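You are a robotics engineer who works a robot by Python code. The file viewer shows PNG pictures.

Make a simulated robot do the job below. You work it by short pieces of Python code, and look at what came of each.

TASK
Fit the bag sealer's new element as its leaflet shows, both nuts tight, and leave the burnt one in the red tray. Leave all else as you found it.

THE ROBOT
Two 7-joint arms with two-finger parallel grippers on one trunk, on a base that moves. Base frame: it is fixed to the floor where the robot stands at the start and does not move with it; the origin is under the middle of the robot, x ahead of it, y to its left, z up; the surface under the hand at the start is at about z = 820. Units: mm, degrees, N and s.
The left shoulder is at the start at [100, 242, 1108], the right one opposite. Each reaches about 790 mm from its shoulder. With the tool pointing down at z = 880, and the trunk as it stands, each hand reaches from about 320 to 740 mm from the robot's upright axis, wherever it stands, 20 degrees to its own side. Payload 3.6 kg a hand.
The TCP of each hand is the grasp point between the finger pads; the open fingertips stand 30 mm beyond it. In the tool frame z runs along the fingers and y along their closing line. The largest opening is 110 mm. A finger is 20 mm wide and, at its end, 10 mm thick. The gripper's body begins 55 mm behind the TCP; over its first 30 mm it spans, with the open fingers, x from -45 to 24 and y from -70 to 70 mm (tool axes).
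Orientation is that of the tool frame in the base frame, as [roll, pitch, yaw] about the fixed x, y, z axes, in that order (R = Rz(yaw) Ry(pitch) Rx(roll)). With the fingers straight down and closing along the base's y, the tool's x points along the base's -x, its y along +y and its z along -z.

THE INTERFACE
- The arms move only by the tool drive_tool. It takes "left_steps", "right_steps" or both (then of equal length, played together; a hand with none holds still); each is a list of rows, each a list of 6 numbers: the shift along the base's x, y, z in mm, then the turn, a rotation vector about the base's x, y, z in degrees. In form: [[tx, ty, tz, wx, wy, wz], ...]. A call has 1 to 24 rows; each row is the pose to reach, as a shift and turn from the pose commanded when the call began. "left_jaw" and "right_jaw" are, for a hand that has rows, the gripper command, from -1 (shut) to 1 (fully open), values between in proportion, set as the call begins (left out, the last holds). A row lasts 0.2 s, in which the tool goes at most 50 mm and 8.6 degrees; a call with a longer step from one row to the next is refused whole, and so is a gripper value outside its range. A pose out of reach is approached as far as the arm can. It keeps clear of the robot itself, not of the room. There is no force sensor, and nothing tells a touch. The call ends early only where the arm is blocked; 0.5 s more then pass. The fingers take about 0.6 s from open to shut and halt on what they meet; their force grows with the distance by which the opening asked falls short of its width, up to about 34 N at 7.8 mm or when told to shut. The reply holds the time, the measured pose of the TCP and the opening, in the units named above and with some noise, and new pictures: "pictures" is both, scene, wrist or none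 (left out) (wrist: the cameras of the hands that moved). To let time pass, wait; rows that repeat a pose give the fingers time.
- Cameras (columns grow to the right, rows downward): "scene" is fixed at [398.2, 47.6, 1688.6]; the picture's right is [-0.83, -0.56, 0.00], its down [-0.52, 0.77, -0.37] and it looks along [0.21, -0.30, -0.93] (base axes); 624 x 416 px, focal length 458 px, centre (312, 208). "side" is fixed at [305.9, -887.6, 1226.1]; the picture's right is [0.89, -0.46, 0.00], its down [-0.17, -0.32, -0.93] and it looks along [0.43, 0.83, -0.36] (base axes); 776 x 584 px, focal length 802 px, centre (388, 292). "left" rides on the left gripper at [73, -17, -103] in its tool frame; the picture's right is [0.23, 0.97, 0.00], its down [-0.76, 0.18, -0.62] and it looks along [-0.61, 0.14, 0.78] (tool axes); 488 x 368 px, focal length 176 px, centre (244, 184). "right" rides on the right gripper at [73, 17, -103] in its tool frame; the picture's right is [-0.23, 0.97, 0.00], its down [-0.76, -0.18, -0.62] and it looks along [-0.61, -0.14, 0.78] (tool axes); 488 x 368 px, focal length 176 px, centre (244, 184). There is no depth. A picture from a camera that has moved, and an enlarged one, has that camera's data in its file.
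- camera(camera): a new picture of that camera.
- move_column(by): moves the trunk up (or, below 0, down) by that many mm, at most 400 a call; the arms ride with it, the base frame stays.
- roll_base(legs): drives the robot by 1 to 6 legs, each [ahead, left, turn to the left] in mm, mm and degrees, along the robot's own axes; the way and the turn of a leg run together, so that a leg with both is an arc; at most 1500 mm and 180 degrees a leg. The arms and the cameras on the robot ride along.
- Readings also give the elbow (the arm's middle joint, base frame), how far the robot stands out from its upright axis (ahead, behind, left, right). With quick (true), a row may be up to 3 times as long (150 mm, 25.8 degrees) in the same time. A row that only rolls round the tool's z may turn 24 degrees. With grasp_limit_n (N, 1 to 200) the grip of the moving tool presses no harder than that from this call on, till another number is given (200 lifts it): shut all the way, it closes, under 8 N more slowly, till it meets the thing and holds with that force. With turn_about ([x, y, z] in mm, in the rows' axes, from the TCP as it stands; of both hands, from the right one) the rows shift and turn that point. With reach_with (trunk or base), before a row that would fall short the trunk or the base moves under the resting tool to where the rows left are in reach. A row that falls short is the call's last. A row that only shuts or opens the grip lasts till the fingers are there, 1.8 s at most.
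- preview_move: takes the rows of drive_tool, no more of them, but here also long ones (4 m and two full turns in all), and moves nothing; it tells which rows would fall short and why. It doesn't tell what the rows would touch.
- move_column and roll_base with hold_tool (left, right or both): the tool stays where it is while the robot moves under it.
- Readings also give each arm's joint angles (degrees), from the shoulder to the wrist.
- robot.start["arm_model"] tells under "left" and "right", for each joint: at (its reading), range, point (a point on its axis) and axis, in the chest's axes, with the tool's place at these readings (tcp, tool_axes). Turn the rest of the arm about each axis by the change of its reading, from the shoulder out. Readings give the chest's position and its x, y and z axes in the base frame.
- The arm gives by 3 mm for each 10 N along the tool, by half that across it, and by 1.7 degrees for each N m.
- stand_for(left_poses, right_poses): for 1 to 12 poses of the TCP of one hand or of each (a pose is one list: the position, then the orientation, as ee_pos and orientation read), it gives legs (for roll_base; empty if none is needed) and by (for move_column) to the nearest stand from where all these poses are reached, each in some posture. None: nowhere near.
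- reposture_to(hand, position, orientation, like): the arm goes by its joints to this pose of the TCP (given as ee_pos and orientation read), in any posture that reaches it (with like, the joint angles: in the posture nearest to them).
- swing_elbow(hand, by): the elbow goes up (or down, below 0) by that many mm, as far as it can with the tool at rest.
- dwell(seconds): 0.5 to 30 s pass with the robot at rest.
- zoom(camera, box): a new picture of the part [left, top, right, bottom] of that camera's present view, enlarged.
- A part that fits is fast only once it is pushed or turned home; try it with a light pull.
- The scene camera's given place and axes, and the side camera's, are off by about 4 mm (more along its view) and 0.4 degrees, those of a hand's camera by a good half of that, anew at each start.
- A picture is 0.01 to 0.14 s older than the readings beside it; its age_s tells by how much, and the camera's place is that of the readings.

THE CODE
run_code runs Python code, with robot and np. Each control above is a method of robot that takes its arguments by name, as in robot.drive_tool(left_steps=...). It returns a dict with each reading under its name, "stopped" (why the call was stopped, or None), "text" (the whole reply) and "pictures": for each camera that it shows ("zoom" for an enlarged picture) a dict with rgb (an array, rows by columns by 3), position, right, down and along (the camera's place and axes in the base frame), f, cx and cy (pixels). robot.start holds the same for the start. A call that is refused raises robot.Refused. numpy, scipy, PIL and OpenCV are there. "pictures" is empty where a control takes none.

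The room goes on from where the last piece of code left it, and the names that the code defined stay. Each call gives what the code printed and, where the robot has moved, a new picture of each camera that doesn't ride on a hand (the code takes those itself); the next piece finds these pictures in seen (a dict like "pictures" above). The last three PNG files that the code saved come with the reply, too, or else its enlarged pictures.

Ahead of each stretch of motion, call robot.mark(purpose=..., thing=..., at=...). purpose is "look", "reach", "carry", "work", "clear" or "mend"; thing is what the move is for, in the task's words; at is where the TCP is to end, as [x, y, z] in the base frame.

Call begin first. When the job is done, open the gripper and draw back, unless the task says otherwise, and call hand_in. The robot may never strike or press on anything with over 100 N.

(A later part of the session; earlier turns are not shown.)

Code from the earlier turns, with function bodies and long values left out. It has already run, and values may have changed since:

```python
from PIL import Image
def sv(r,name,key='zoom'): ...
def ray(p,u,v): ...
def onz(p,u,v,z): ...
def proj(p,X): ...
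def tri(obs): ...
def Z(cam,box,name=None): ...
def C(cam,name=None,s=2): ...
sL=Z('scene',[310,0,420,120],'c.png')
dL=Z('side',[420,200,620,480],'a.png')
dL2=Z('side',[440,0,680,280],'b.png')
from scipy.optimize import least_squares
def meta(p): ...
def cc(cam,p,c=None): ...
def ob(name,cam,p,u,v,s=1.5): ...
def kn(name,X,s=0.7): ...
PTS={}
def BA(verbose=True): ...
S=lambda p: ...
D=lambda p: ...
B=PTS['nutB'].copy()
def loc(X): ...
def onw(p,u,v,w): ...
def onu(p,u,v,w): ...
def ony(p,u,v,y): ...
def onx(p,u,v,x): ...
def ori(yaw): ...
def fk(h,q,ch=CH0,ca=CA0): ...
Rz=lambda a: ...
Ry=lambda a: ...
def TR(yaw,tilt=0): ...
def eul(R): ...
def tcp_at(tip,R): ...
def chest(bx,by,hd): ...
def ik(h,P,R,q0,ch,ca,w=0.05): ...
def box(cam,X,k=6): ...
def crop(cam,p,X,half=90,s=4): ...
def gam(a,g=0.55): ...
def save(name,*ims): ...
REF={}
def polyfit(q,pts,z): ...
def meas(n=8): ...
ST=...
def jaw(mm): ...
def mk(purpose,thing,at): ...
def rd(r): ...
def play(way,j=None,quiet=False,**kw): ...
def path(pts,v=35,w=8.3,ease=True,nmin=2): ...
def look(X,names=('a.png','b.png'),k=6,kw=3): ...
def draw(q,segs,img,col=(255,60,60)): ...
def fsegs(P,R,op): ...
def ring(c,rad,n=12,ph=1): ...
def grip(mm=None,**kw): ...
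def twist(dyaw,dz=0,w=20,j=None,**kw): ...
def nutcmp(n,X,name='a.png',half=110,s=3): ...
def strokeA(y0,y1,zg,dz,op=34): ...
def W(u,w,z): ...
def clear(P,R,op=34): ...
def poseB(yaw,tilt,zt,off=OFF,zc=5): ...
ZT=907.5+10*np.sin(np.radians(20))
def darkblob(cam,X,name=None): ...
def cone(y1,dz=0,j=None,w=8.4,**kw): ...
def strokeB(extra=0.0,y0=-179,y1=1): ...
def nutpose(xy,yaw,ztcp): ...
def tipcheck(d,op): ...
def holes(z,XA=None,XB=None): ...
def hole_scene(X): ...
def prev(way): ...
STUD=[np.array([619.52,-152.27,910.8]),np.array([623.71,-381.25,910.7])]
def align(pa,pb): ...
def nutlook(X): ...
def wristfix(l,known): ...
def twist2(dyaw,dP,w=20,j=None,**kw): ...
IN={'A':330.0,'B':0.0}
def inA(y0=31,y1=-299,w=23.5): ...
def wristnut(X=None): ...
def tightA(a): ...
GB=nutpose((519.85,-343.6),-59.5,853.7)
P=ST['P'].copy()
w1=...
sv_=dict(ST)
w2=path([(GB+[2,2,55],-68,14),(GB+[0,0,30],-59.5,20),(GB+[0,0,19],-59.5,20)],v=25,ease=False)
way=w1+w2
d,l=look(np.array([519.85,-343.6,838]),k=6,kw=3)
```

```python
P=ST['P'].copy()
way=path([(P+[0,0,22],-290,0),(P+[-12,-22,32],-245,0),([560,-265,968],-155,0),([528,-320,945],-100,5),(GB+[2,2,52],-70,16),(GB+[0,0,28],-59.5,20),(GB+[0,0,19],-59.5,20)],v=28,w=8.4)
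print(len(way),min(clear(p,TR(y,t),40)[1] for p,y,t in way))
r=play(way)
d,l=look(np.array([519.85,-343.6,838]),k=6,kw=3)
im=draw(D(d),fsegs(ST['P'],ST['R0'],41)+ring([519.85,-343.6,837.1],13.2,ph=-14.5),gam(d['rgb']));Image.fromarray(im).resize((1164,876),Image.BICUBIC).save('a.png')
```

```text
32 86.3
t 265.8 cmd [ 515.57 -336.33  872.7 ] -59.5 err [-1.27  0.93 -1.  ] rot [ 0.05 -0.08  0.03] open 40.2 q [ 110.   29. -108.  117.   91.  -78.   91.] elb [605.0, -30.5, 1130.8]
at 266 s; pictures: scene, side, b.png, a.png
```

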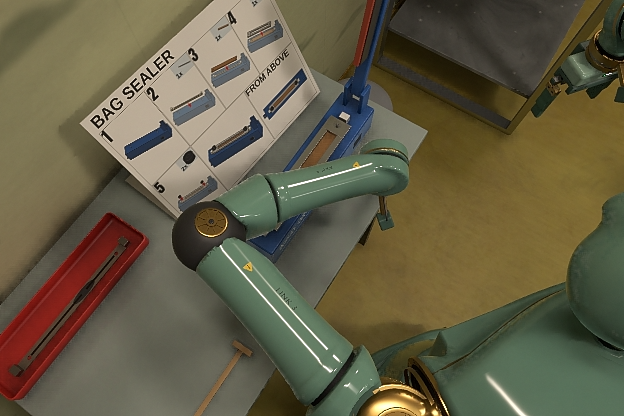

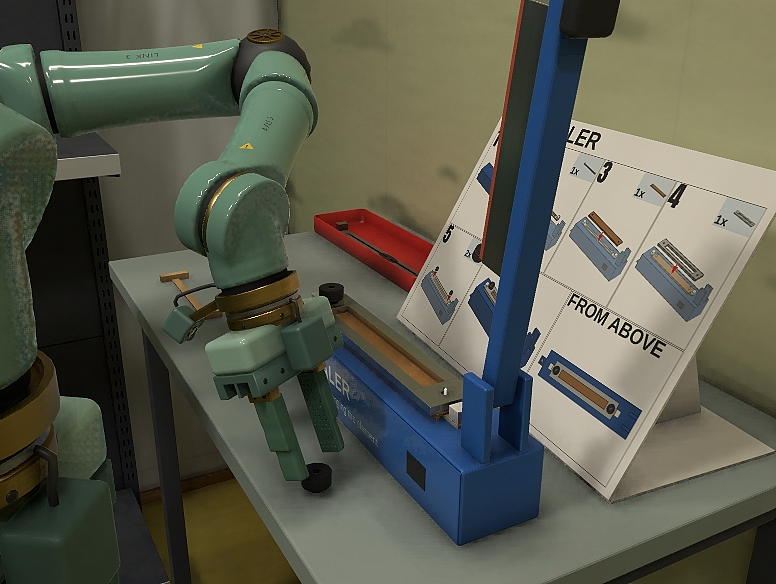

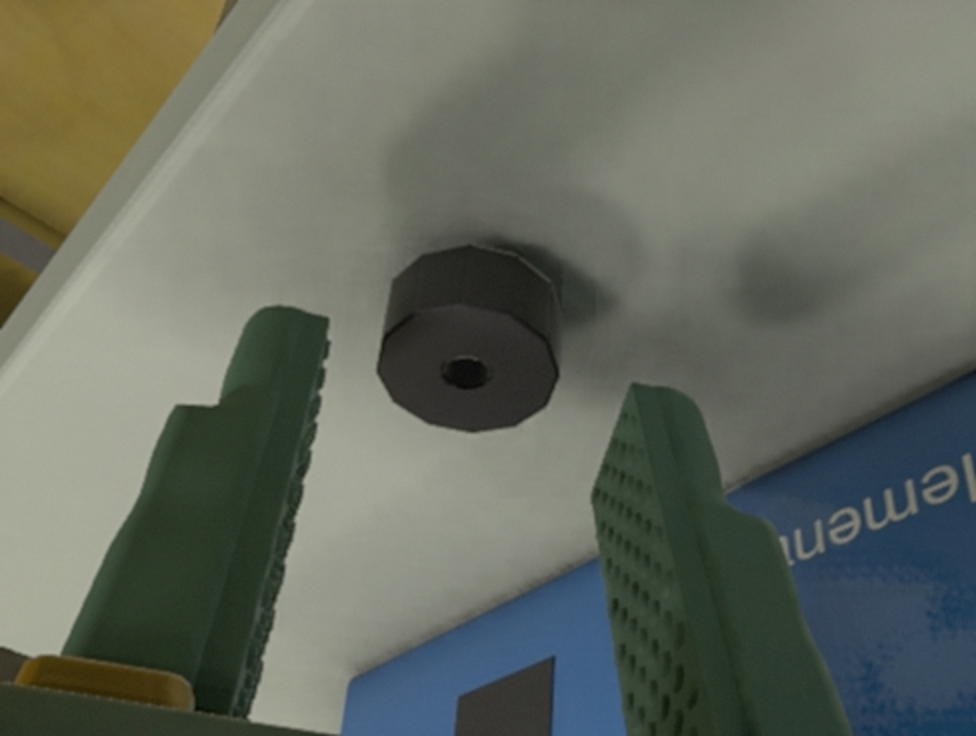

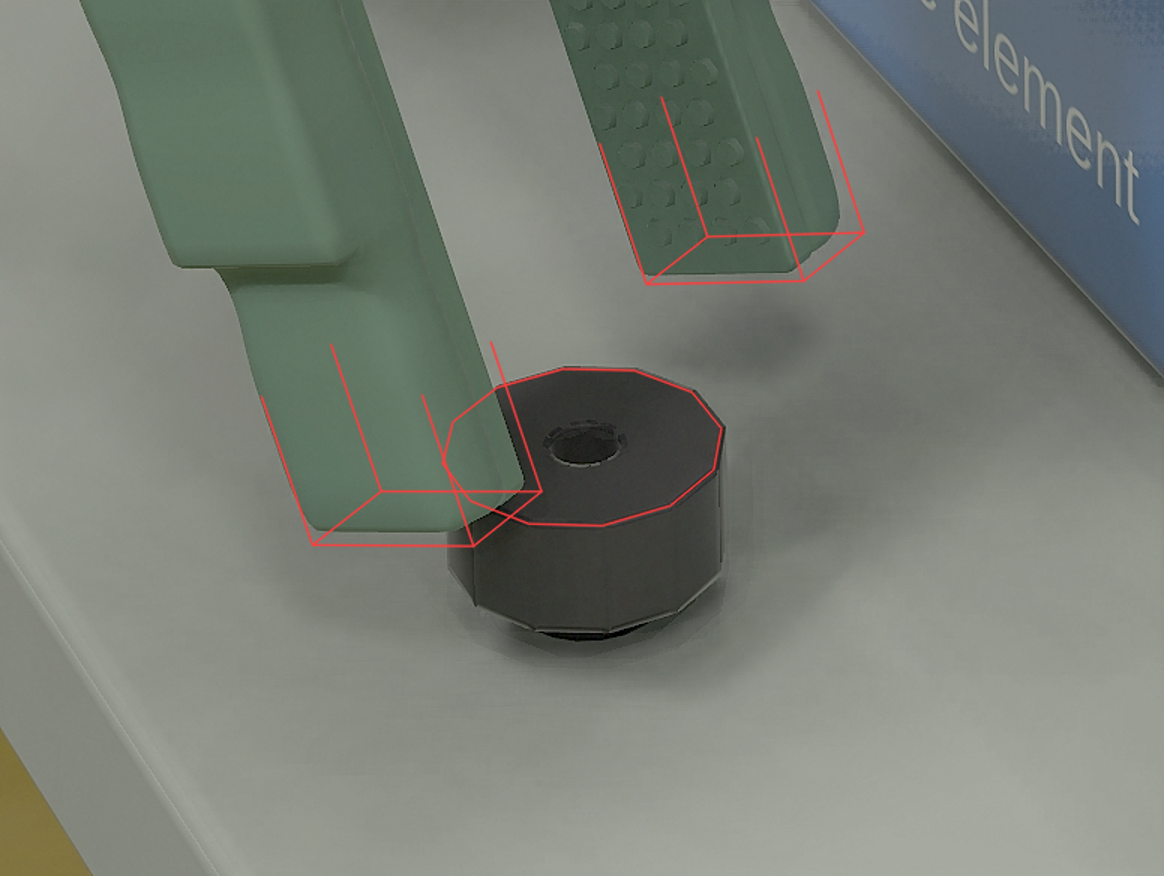

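```python
GB2=GB+[0.3,-1.1,0]
r=play(path([(GB2,-59.5,20)],v=10))
r=grip()
lg=look(np.array([519.85,-343.6,832]),names=(None,'c.png'),kw=3)[1]
OB=np.array([0.3,-0.3,0])
HB=poseB(1,20,918.6,OB)
mk('carry','second nut',HB-[0,0,5])
way=path([(GB2+[0,0,28],-59.5,20),([530,-348,942],-36,20),(HB+[-35,8,14],-10,20),(HB+[-3,0,8],1,20)],v=30)+[(HB+[0,0,4],1,20),(HB,1,20)]
print(len(way),[clear(p,TR(y,t),26)[1] for p,y,t in way])
r=play(way)
d,l=nutlook(np.array([B[0],B[1],920.]))
```

```text
t 266.8 cmd [ 515.87 -337.43  853.7 ] -59.5 err [ 0.13 -0.17  0.3 ] rot [ 0.1  -0.16  0.07] open 40.2 q [ 107.   29. -109.  115.   88.  -77.   91.] elb [604.2, -33.0, 1115.3]
t 267.4 cmd [ 515.87 -337.43  853.7 ] -59.5 err [-0.07  0.33  0.7 ] rot [ 0.13 -0.03 -0.17] open 25.3 q [ 107.   29. -109.  116.   88.  -77.   91.] elb [601.7, -34.1, 1118.5]
12 [105.7, 106.7, 104.9, 98.3, 87.3, 70.0, 49.4, 32.5, 22.5, 8.3, 6.8, 8.2]
t 270.1 cmd [ 615.38 -381.72  946.79] 1 err [ 0.32  0.22 -0.09] rot [ 0.29 -0.3   0.  ] open 25.3 q [ 123.   13. -116.   84.  120.  -92.  132.] elb [564.2, -105.4, 1199.3]
at 270 s; pictures: scene, side, c.png, a.png, b.png
```

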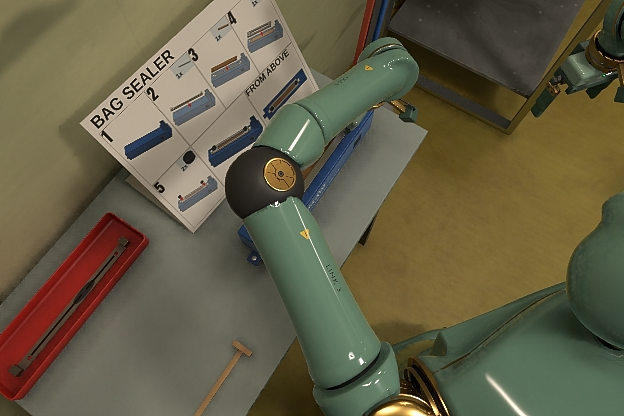

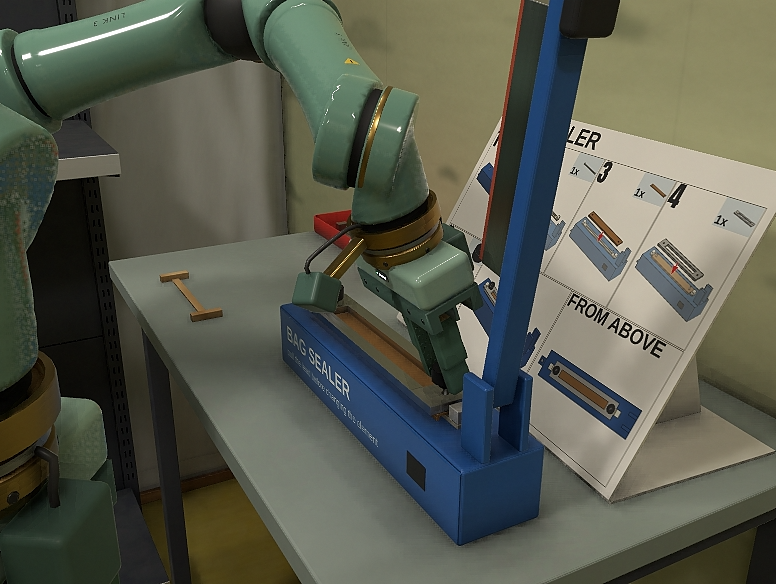

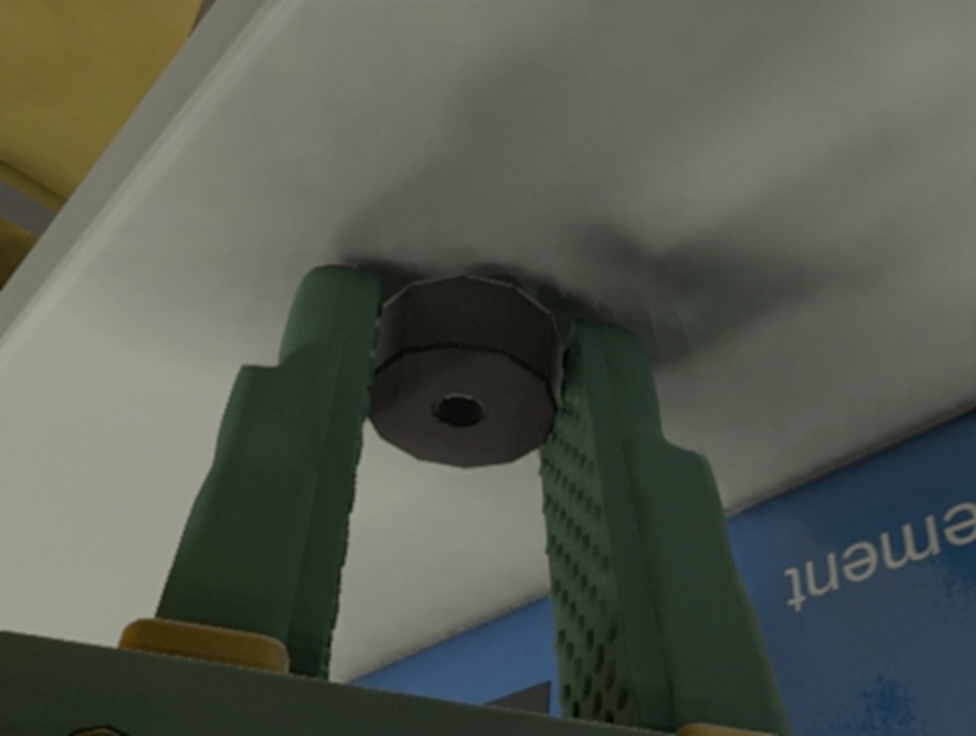

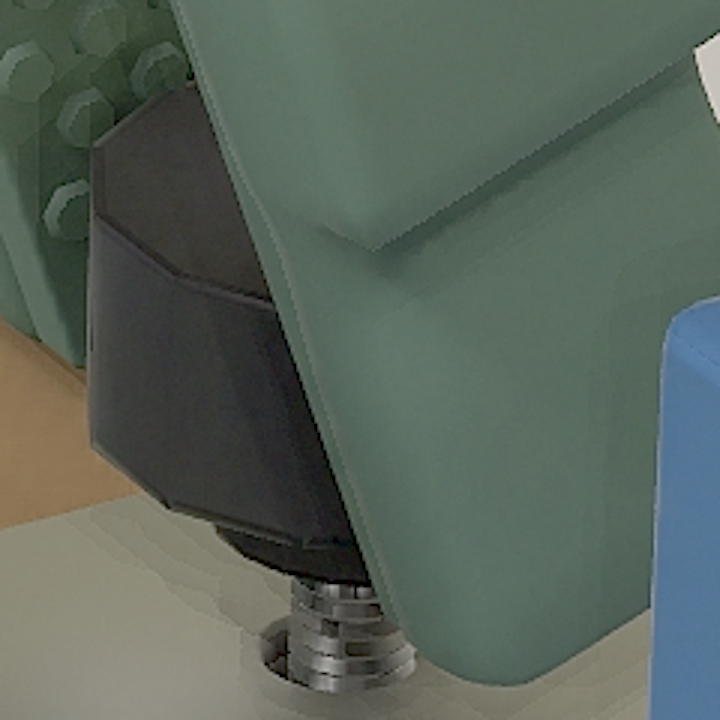

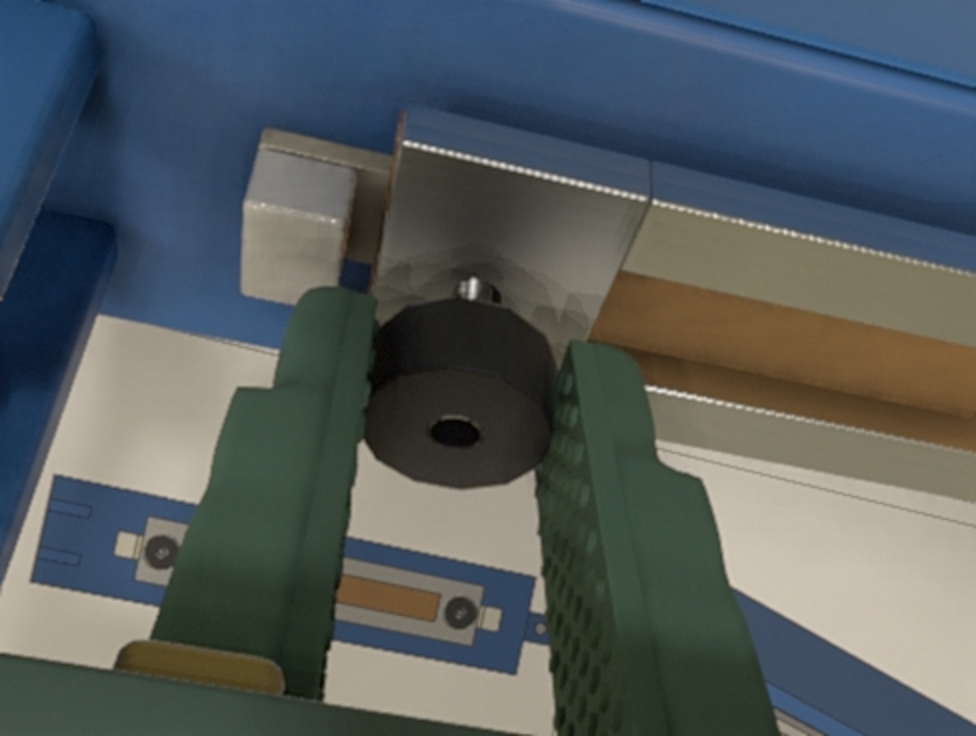

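```python
qf=crop('side',Z('side',box('side',PTS['fBn'])),(PTS['fBn']+PTS['fBs'])/2,110,4);Image.fromarray(gam(qf['rgb'],.5)).save('c.png')
qf0=crop('side',REF['B','side'],(PTS['fBn']+PTS['fBs'])/2,110,4);save('c.png',gam(qf0['rgb'],.5),gam(qf['rgb'],.5))
print(proj(qf0,PTS['fBn']),proj(qf0,PTS['fBs']),proj(qf,PTS['fBn']),proj(qf,PTS['fBs']))
q=wristfix(l,[(PTS['fBn']+[-0.1,0.7,0],403,144),(PTS['fBs']+[-0.1,0.7,0],650,198)])
def fitnut(side_pts,q,bore):
    def f(c):
        r=[]
        for az,dz,u,v in side_pts:
            r+=list((proj(d,c+[13.4*np.cos(np.radians(az)),13.4*np.sin(np.radians(az)),dz])-[u,v])/3)
        if q is not None: r+=list((proj(q,c)-bore)/1.0)
        return np.array(r)
    s=least_squares(f,np.array([B[0],B[1],930.]));print(s.x,s.fun);return s.x
N=fitnut([(136,-.3,93,146),(166,-.3,93,213),(196,-.3,175,277)],q,[456,431]);print(STUD[1]-N)
```

```text
[686.02 652.07] [200.01 239.16] [687.84 652.28] [202.3  239.76]
cam shift [-0.28  2.03 -2.41] res [ 2.33 -1.43 -1.95  1.11]
[ 624.04 -381.48  929.33] [-0.3  -0.32  0.76  0.14  0.03 -0.7   0.1  -0.98]
[ -0.33   0.23 -18.63]
at 270 s; pictures: c.png
```

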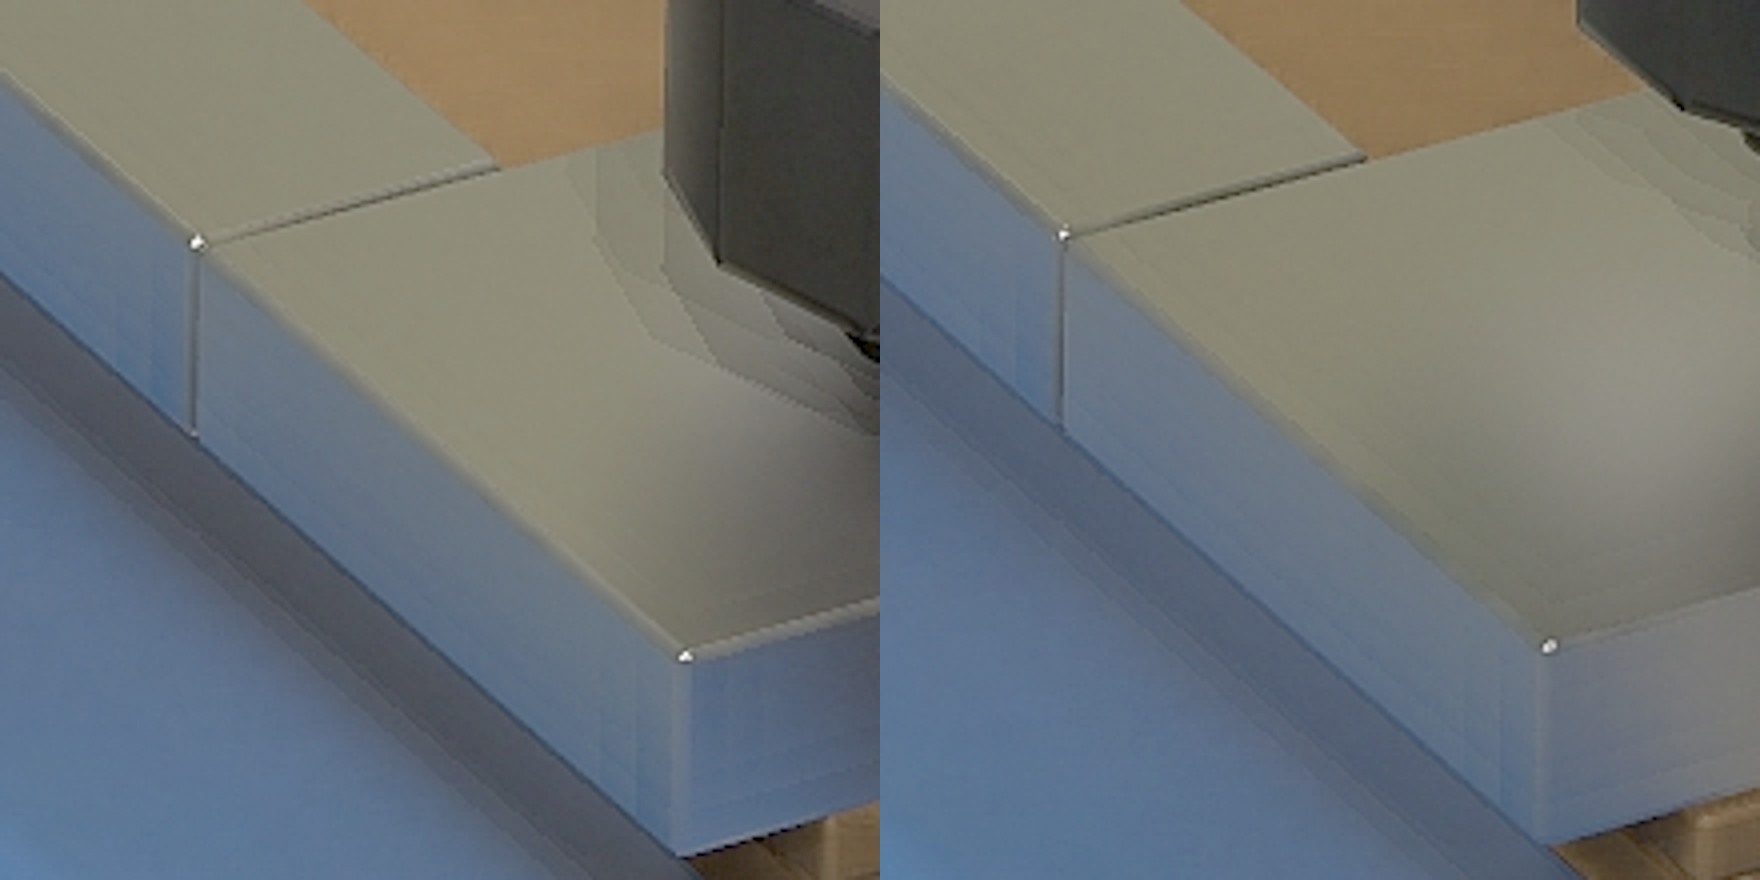

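```python
lz=Z('left',[244-40.7,165-30.7,244+40.7,165+30.7])
qq_=cc('left',lz);qq_['position']=q['position'];
for k in ('f','cx','cy'): qq_[k]=qq_[k]*2.5
im=np.array(Image.fromarray(gam(lz['rgb'],.6)).resize((1220,920),Image.BICUBIC))
S1=STUD[1]
segs=ring([S1[0],S1[1],904.6],3,24)+ring([S1[0],S1[1],907],3,24)+ring(N,13.3,12,16)+ring(N-[0,0,12.7],13.3,12,16)
im=draw(qq_,segs,im,(255,0,0));Image.fromarray(im).save('a.png')
```

```text
at 270 s; pictures: a.png
```

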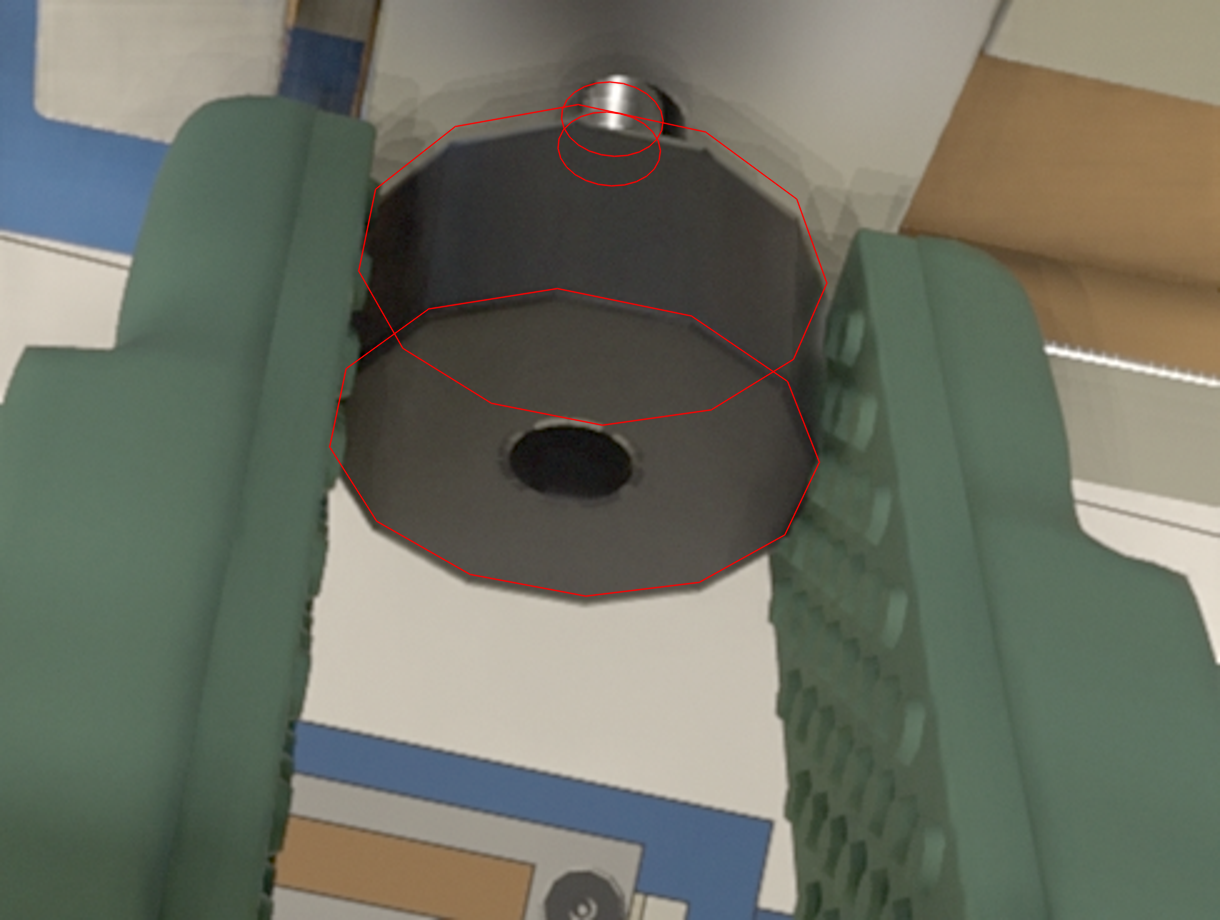

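```python
OB=np.array([-0.1,-0.1,0])
r=play([(poseB(1,20,918.6+z,OB),1,20) for z in (-0.4,-1.6,-3.2,-4.7)]);ST['zt']=913.9
qa,qb=nutcmp('B',B,half=130)
```

```text
t 271.1 cmd [ 614.98 -381.52  942.09] 1 err [-0.68 -1.58  0.01] rot [ 0.1  -0.3  -0.17] open 25.3 q [ 123.   13. -116.   84.  119.  -92.  132.] elb [564.8, -105.6, 1197.2]
at 271 s; pictures: scene, side, a.png
```

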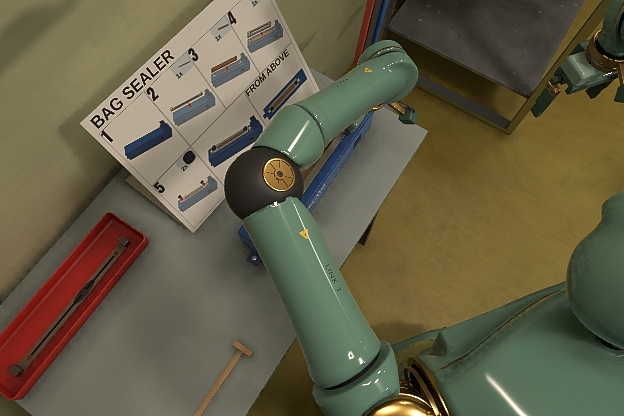

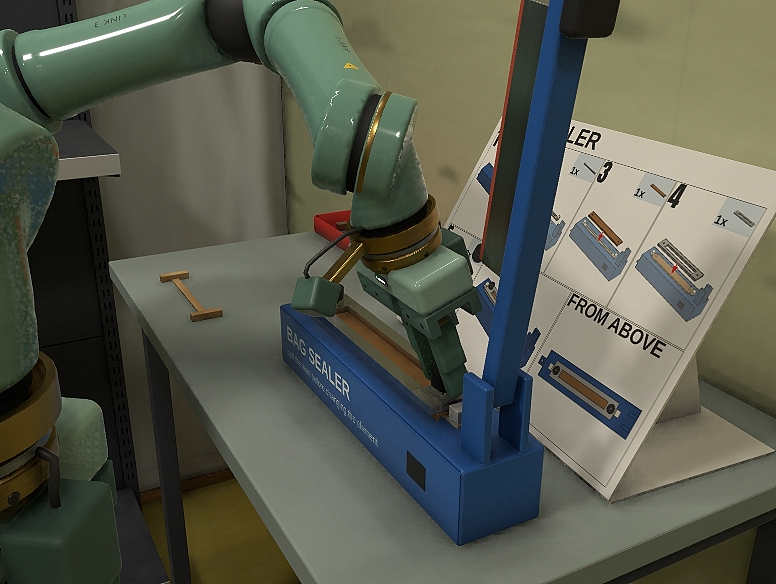

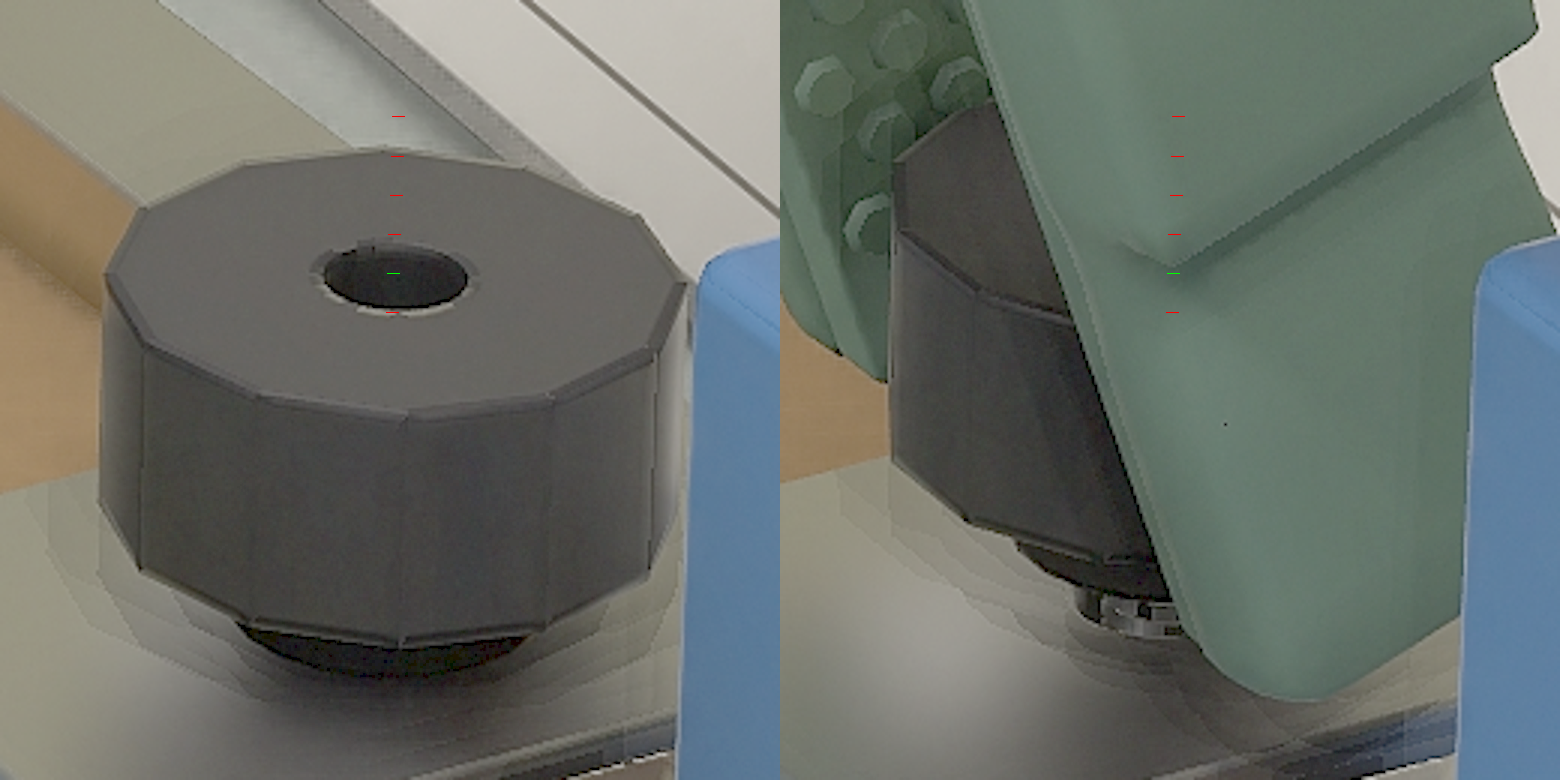

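```python
mk('work','second nut',poseB(-179,20,913.2,OB))
r=cone(-179,-0.7);IN['B']+=180
qa,qb=nutcmp('B',B,half=130)
```

```text
t 276.1 cmd [ 631.86 -381.22  941.39] -179.0 err [ 0.84 -0.68  1.71] rot [-0.1   0.3   0.03] open 25.3 q [ 100.   12.  -78.   47.  145. -128.  -60.] elb [567.2, -118.5, 1093.5]
at 276 s; pictures: scene, side, a.png
```

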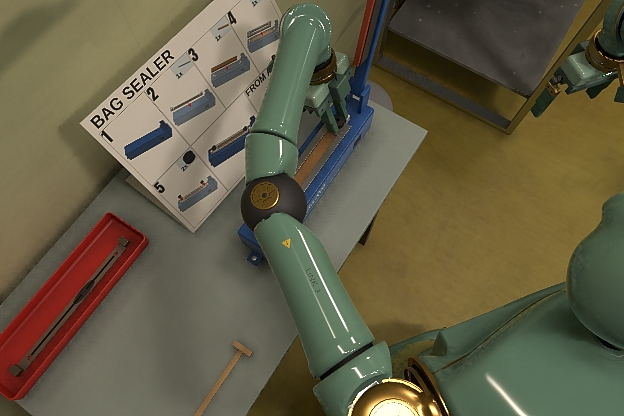

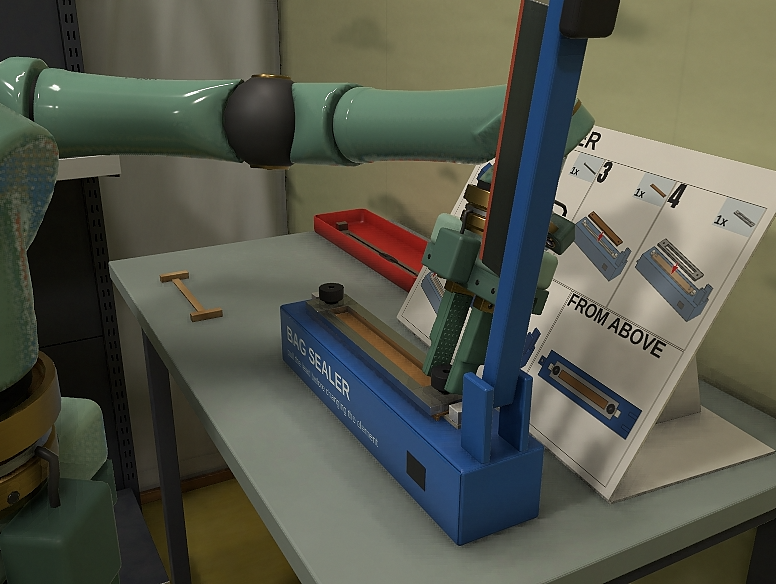

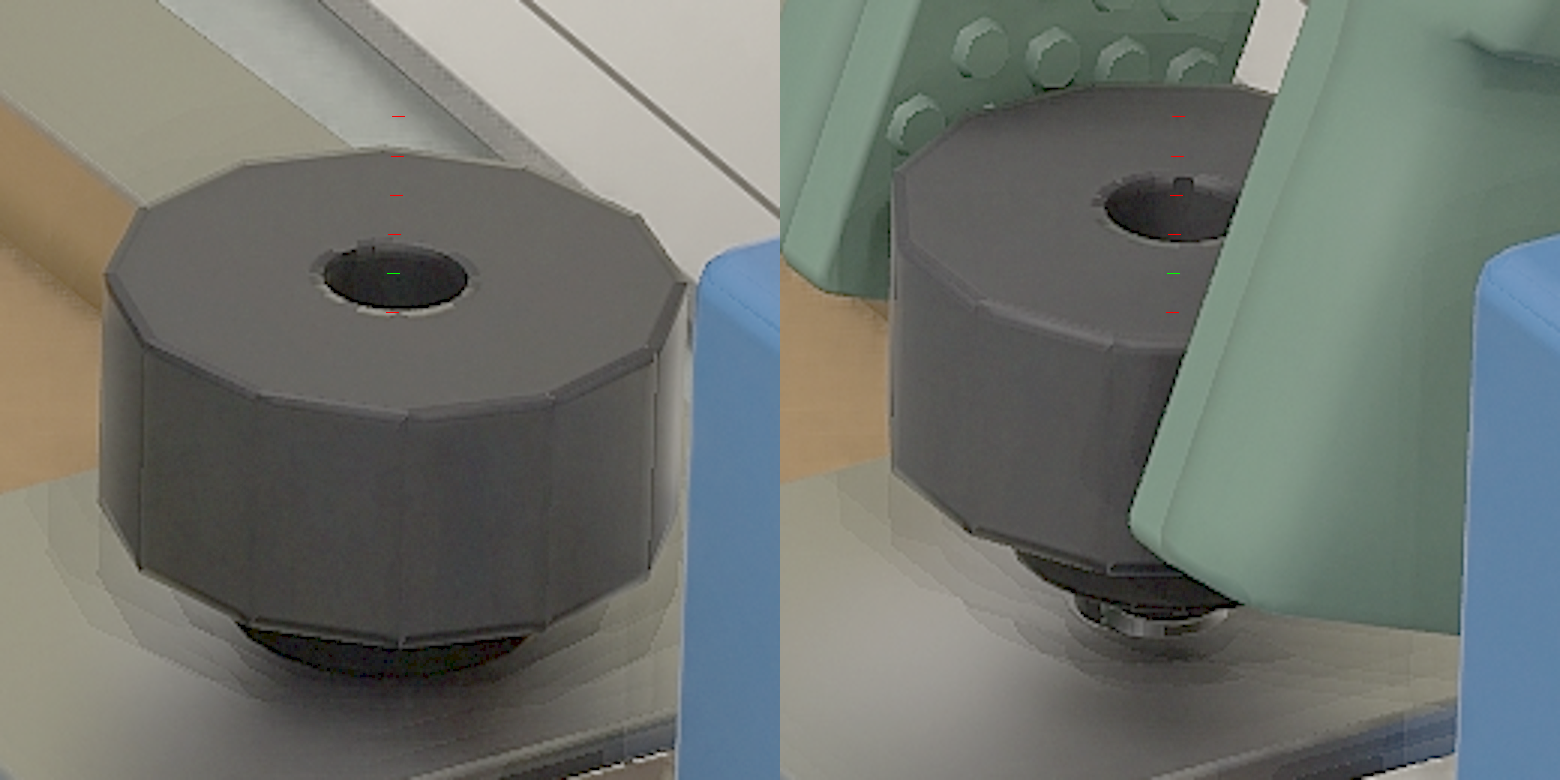

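```python
n2=Z('side',[440,0,680,280]);n1=Z('side',[420,200,620,480]);n3=Z('scene',[310,0,420,120])
save('a.png',dL2['rgb'],n2['rgb']);save('b.png',dL['rgb'],n1['rgb']);save('c.png',sL['rgb'],n3['rgb'])
```

```text
at 276 s; pictures: a.png, b.png, c.png
```

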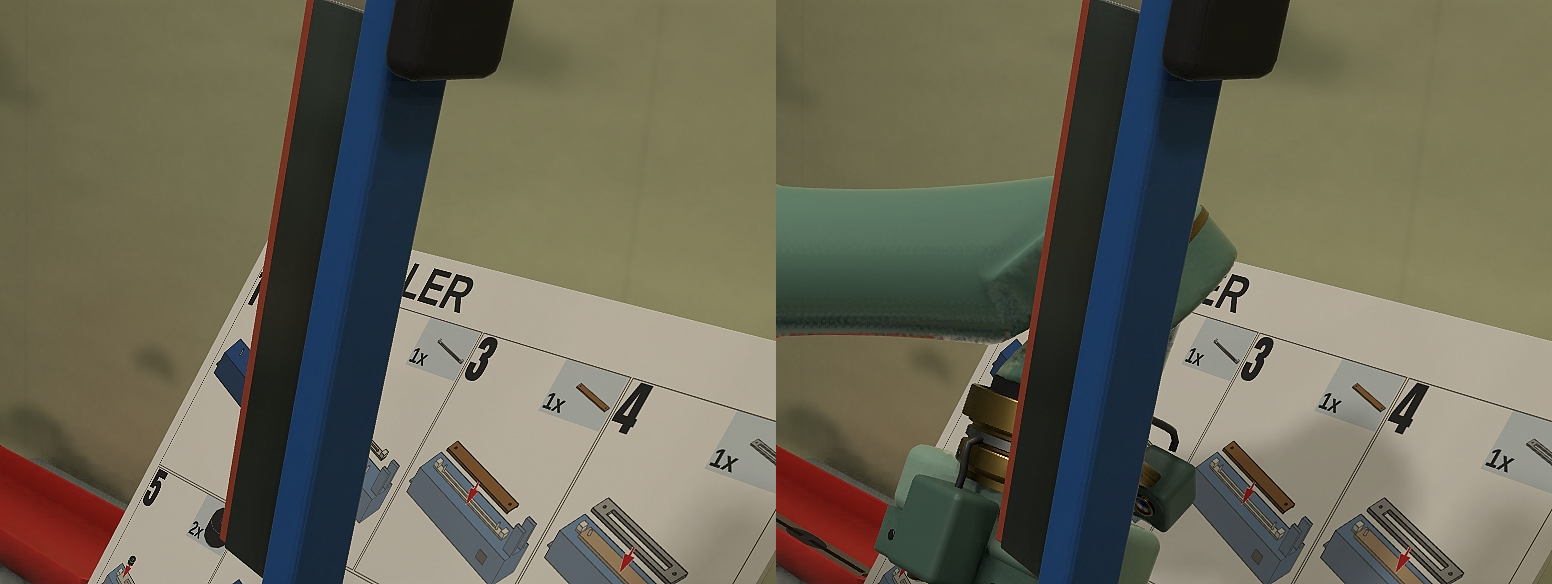

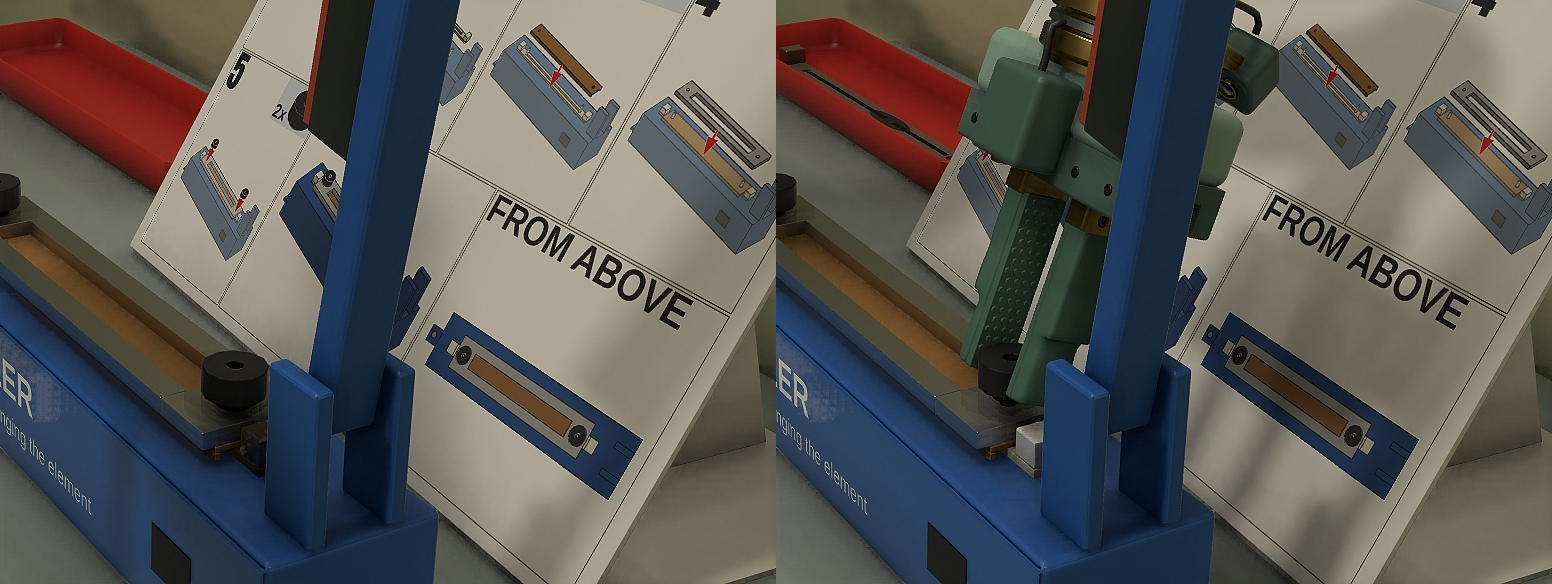

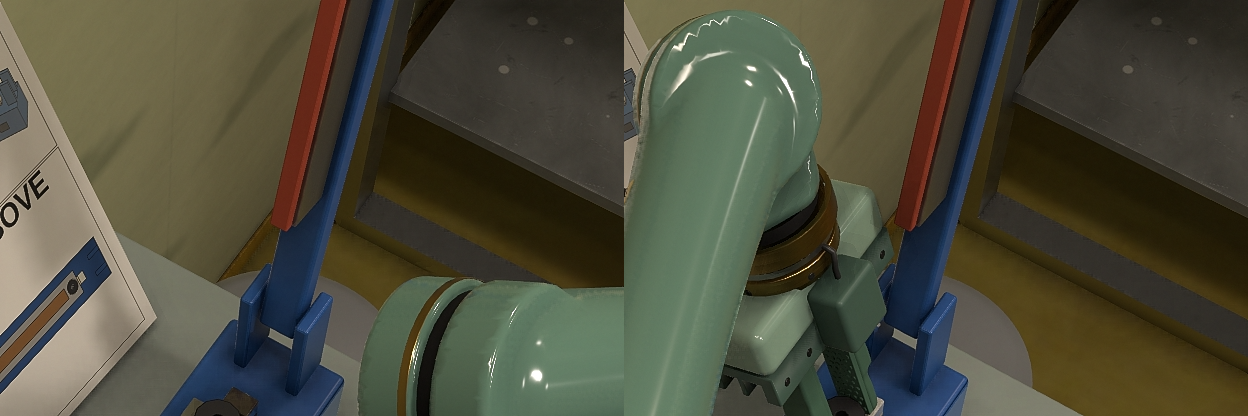

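```python
OB=np.array([0.0,-0.1,0])
def inB(y0=1,y1=-179):
    grip(34,quiet=True)
    zt=ZT+max(4.0-IN['B']/360,0)
    r=cone(y0,zt-ST['zt'],quiet=True)
    if r['stopped']: return r
    grip(quiet=True)
    r=cone(y1,(y1-y0)/360);IN['B']+=y0-y1
    return r
for i in range(3):
    r=inB()
    if r['stopped']: break
qa,qb=nutcmp('B',B,half=130);print(IN)
```

```text
t 287.2 cmd [ 631.96 -381.22  942.11] -179.0 err [ 1.94 -1.78  0.59] rot [-0.01  0.3   0.  ] open 25.1 q [  99.   11.  -77.   46.  144. -128.  -61.] elb [569.4, -123.0, 1096.3]
t 298.5 cmd [ 631.96 -381.22  941.61] -179.0 err [ 1.04 -0.38 -0.11] rot [-0.28  0.1  -0.1 ] open 25.1 q [ 100.   12.  -78.   47.  145. -128.  -61.] elb [570.6, -122.7, 1096.3]
t 309.7 cmd [ 631.96 -381.22  941.11] -179.0 err [ 0.44 -0.58  0.89] rot [-0.38  0.29  0.14] open 25.3 q [  99.   12.  -78.   46.  144. -127.  -62.] elb [565.0, -120.9, 1098.7]
{'A': 1510.0, 'B': 720.0}
at 310 s; pictures: scene, side, a.png
```

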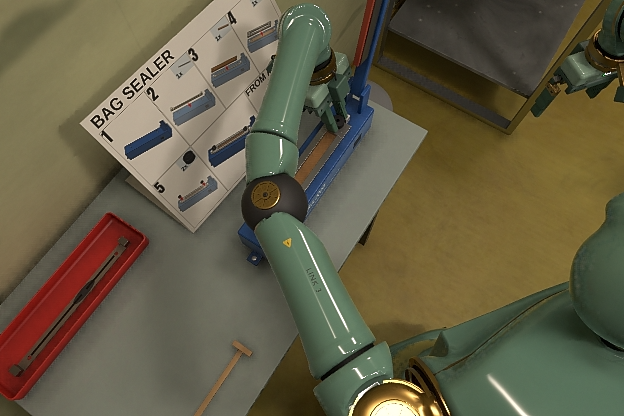

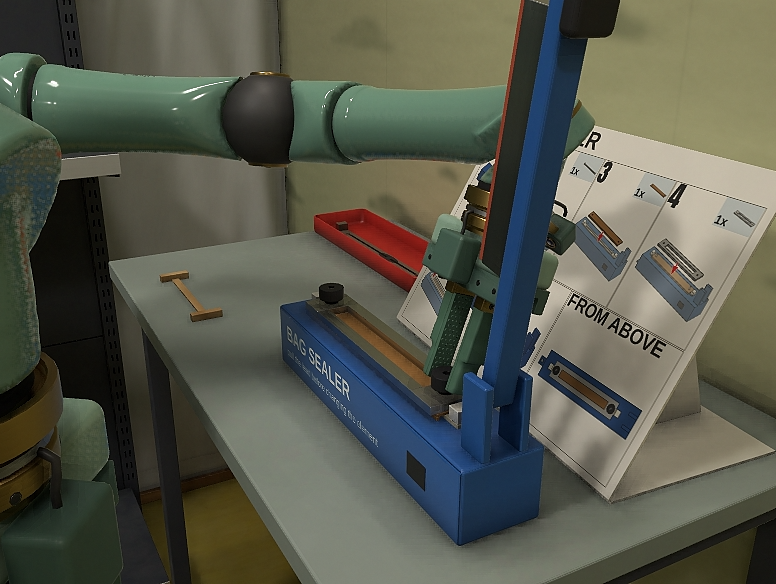

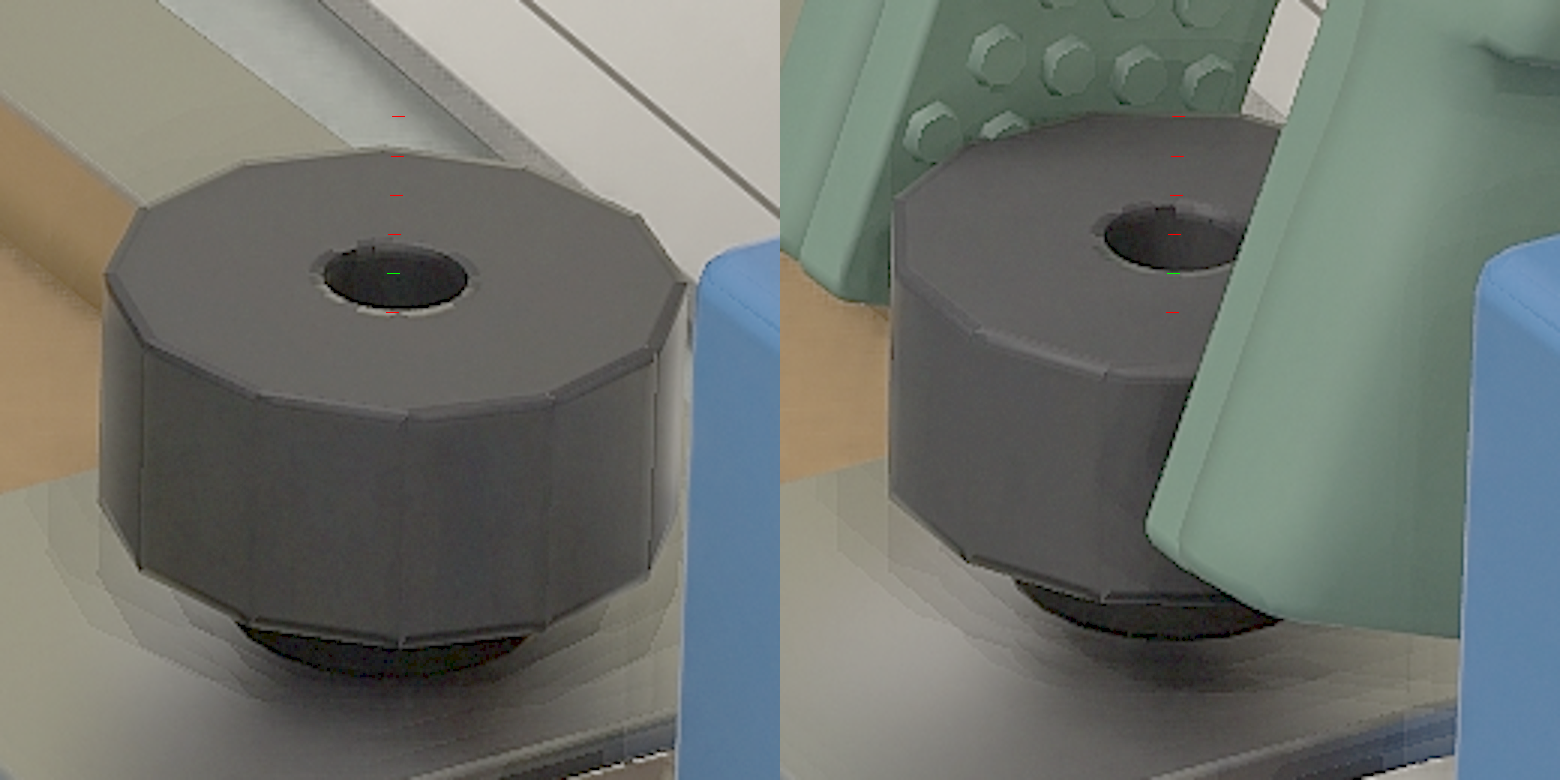

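```python
for i in range(4):
    r=inB()
    if r['stopped']: break
qa,qb=nutcmp('B',B,half=130);print(IN)
```

```text
t 320.9 cmd [ 631.96 -381.22  940.61] -179.0 err [ 1.34  0.12 -0.61] rot [0.09 0.2  0.07] open 25.4 q [ 101.   12.  -80.   46.  146. -126.  -62.] elb [570.9, -121.2, 1099.0]
t 332.0 cmd [ 631.96 -381.22  940.11] -179.0 err [0.94 0.22 0.79] rot [-0.19  0.2  -0.03] open 25.2 q [ 100.   12.  -80.   47.  146. -126.  -62.] elb [569.7, -119.4, 1099.6]
t 343.2 cmd [ 631.96 -381.22  939.61] -179.0 err [ 1.34 -1.18  0.09] rot [-0.28  0.1  -0.3 ] open 25.3 q [ 100.   12.  -80.   47.  146. -126.  -62.] elb [569.5, -119.4, 1095.3]
t 354.5 cmd [ 631.96 -381.22  939.11] -179.0 err [ 0.54 -0.38 -0.51] rot [-0.38  0.19  0.04] open 25.4 q [ 100.   12.  -80.   47.  146. -126.  -62.] elb [572.9, -119.4, 1099.8]
{'A': 1510.0, 'B': 1440.0}
at 354 s; pictures: scene, side, a.png
```

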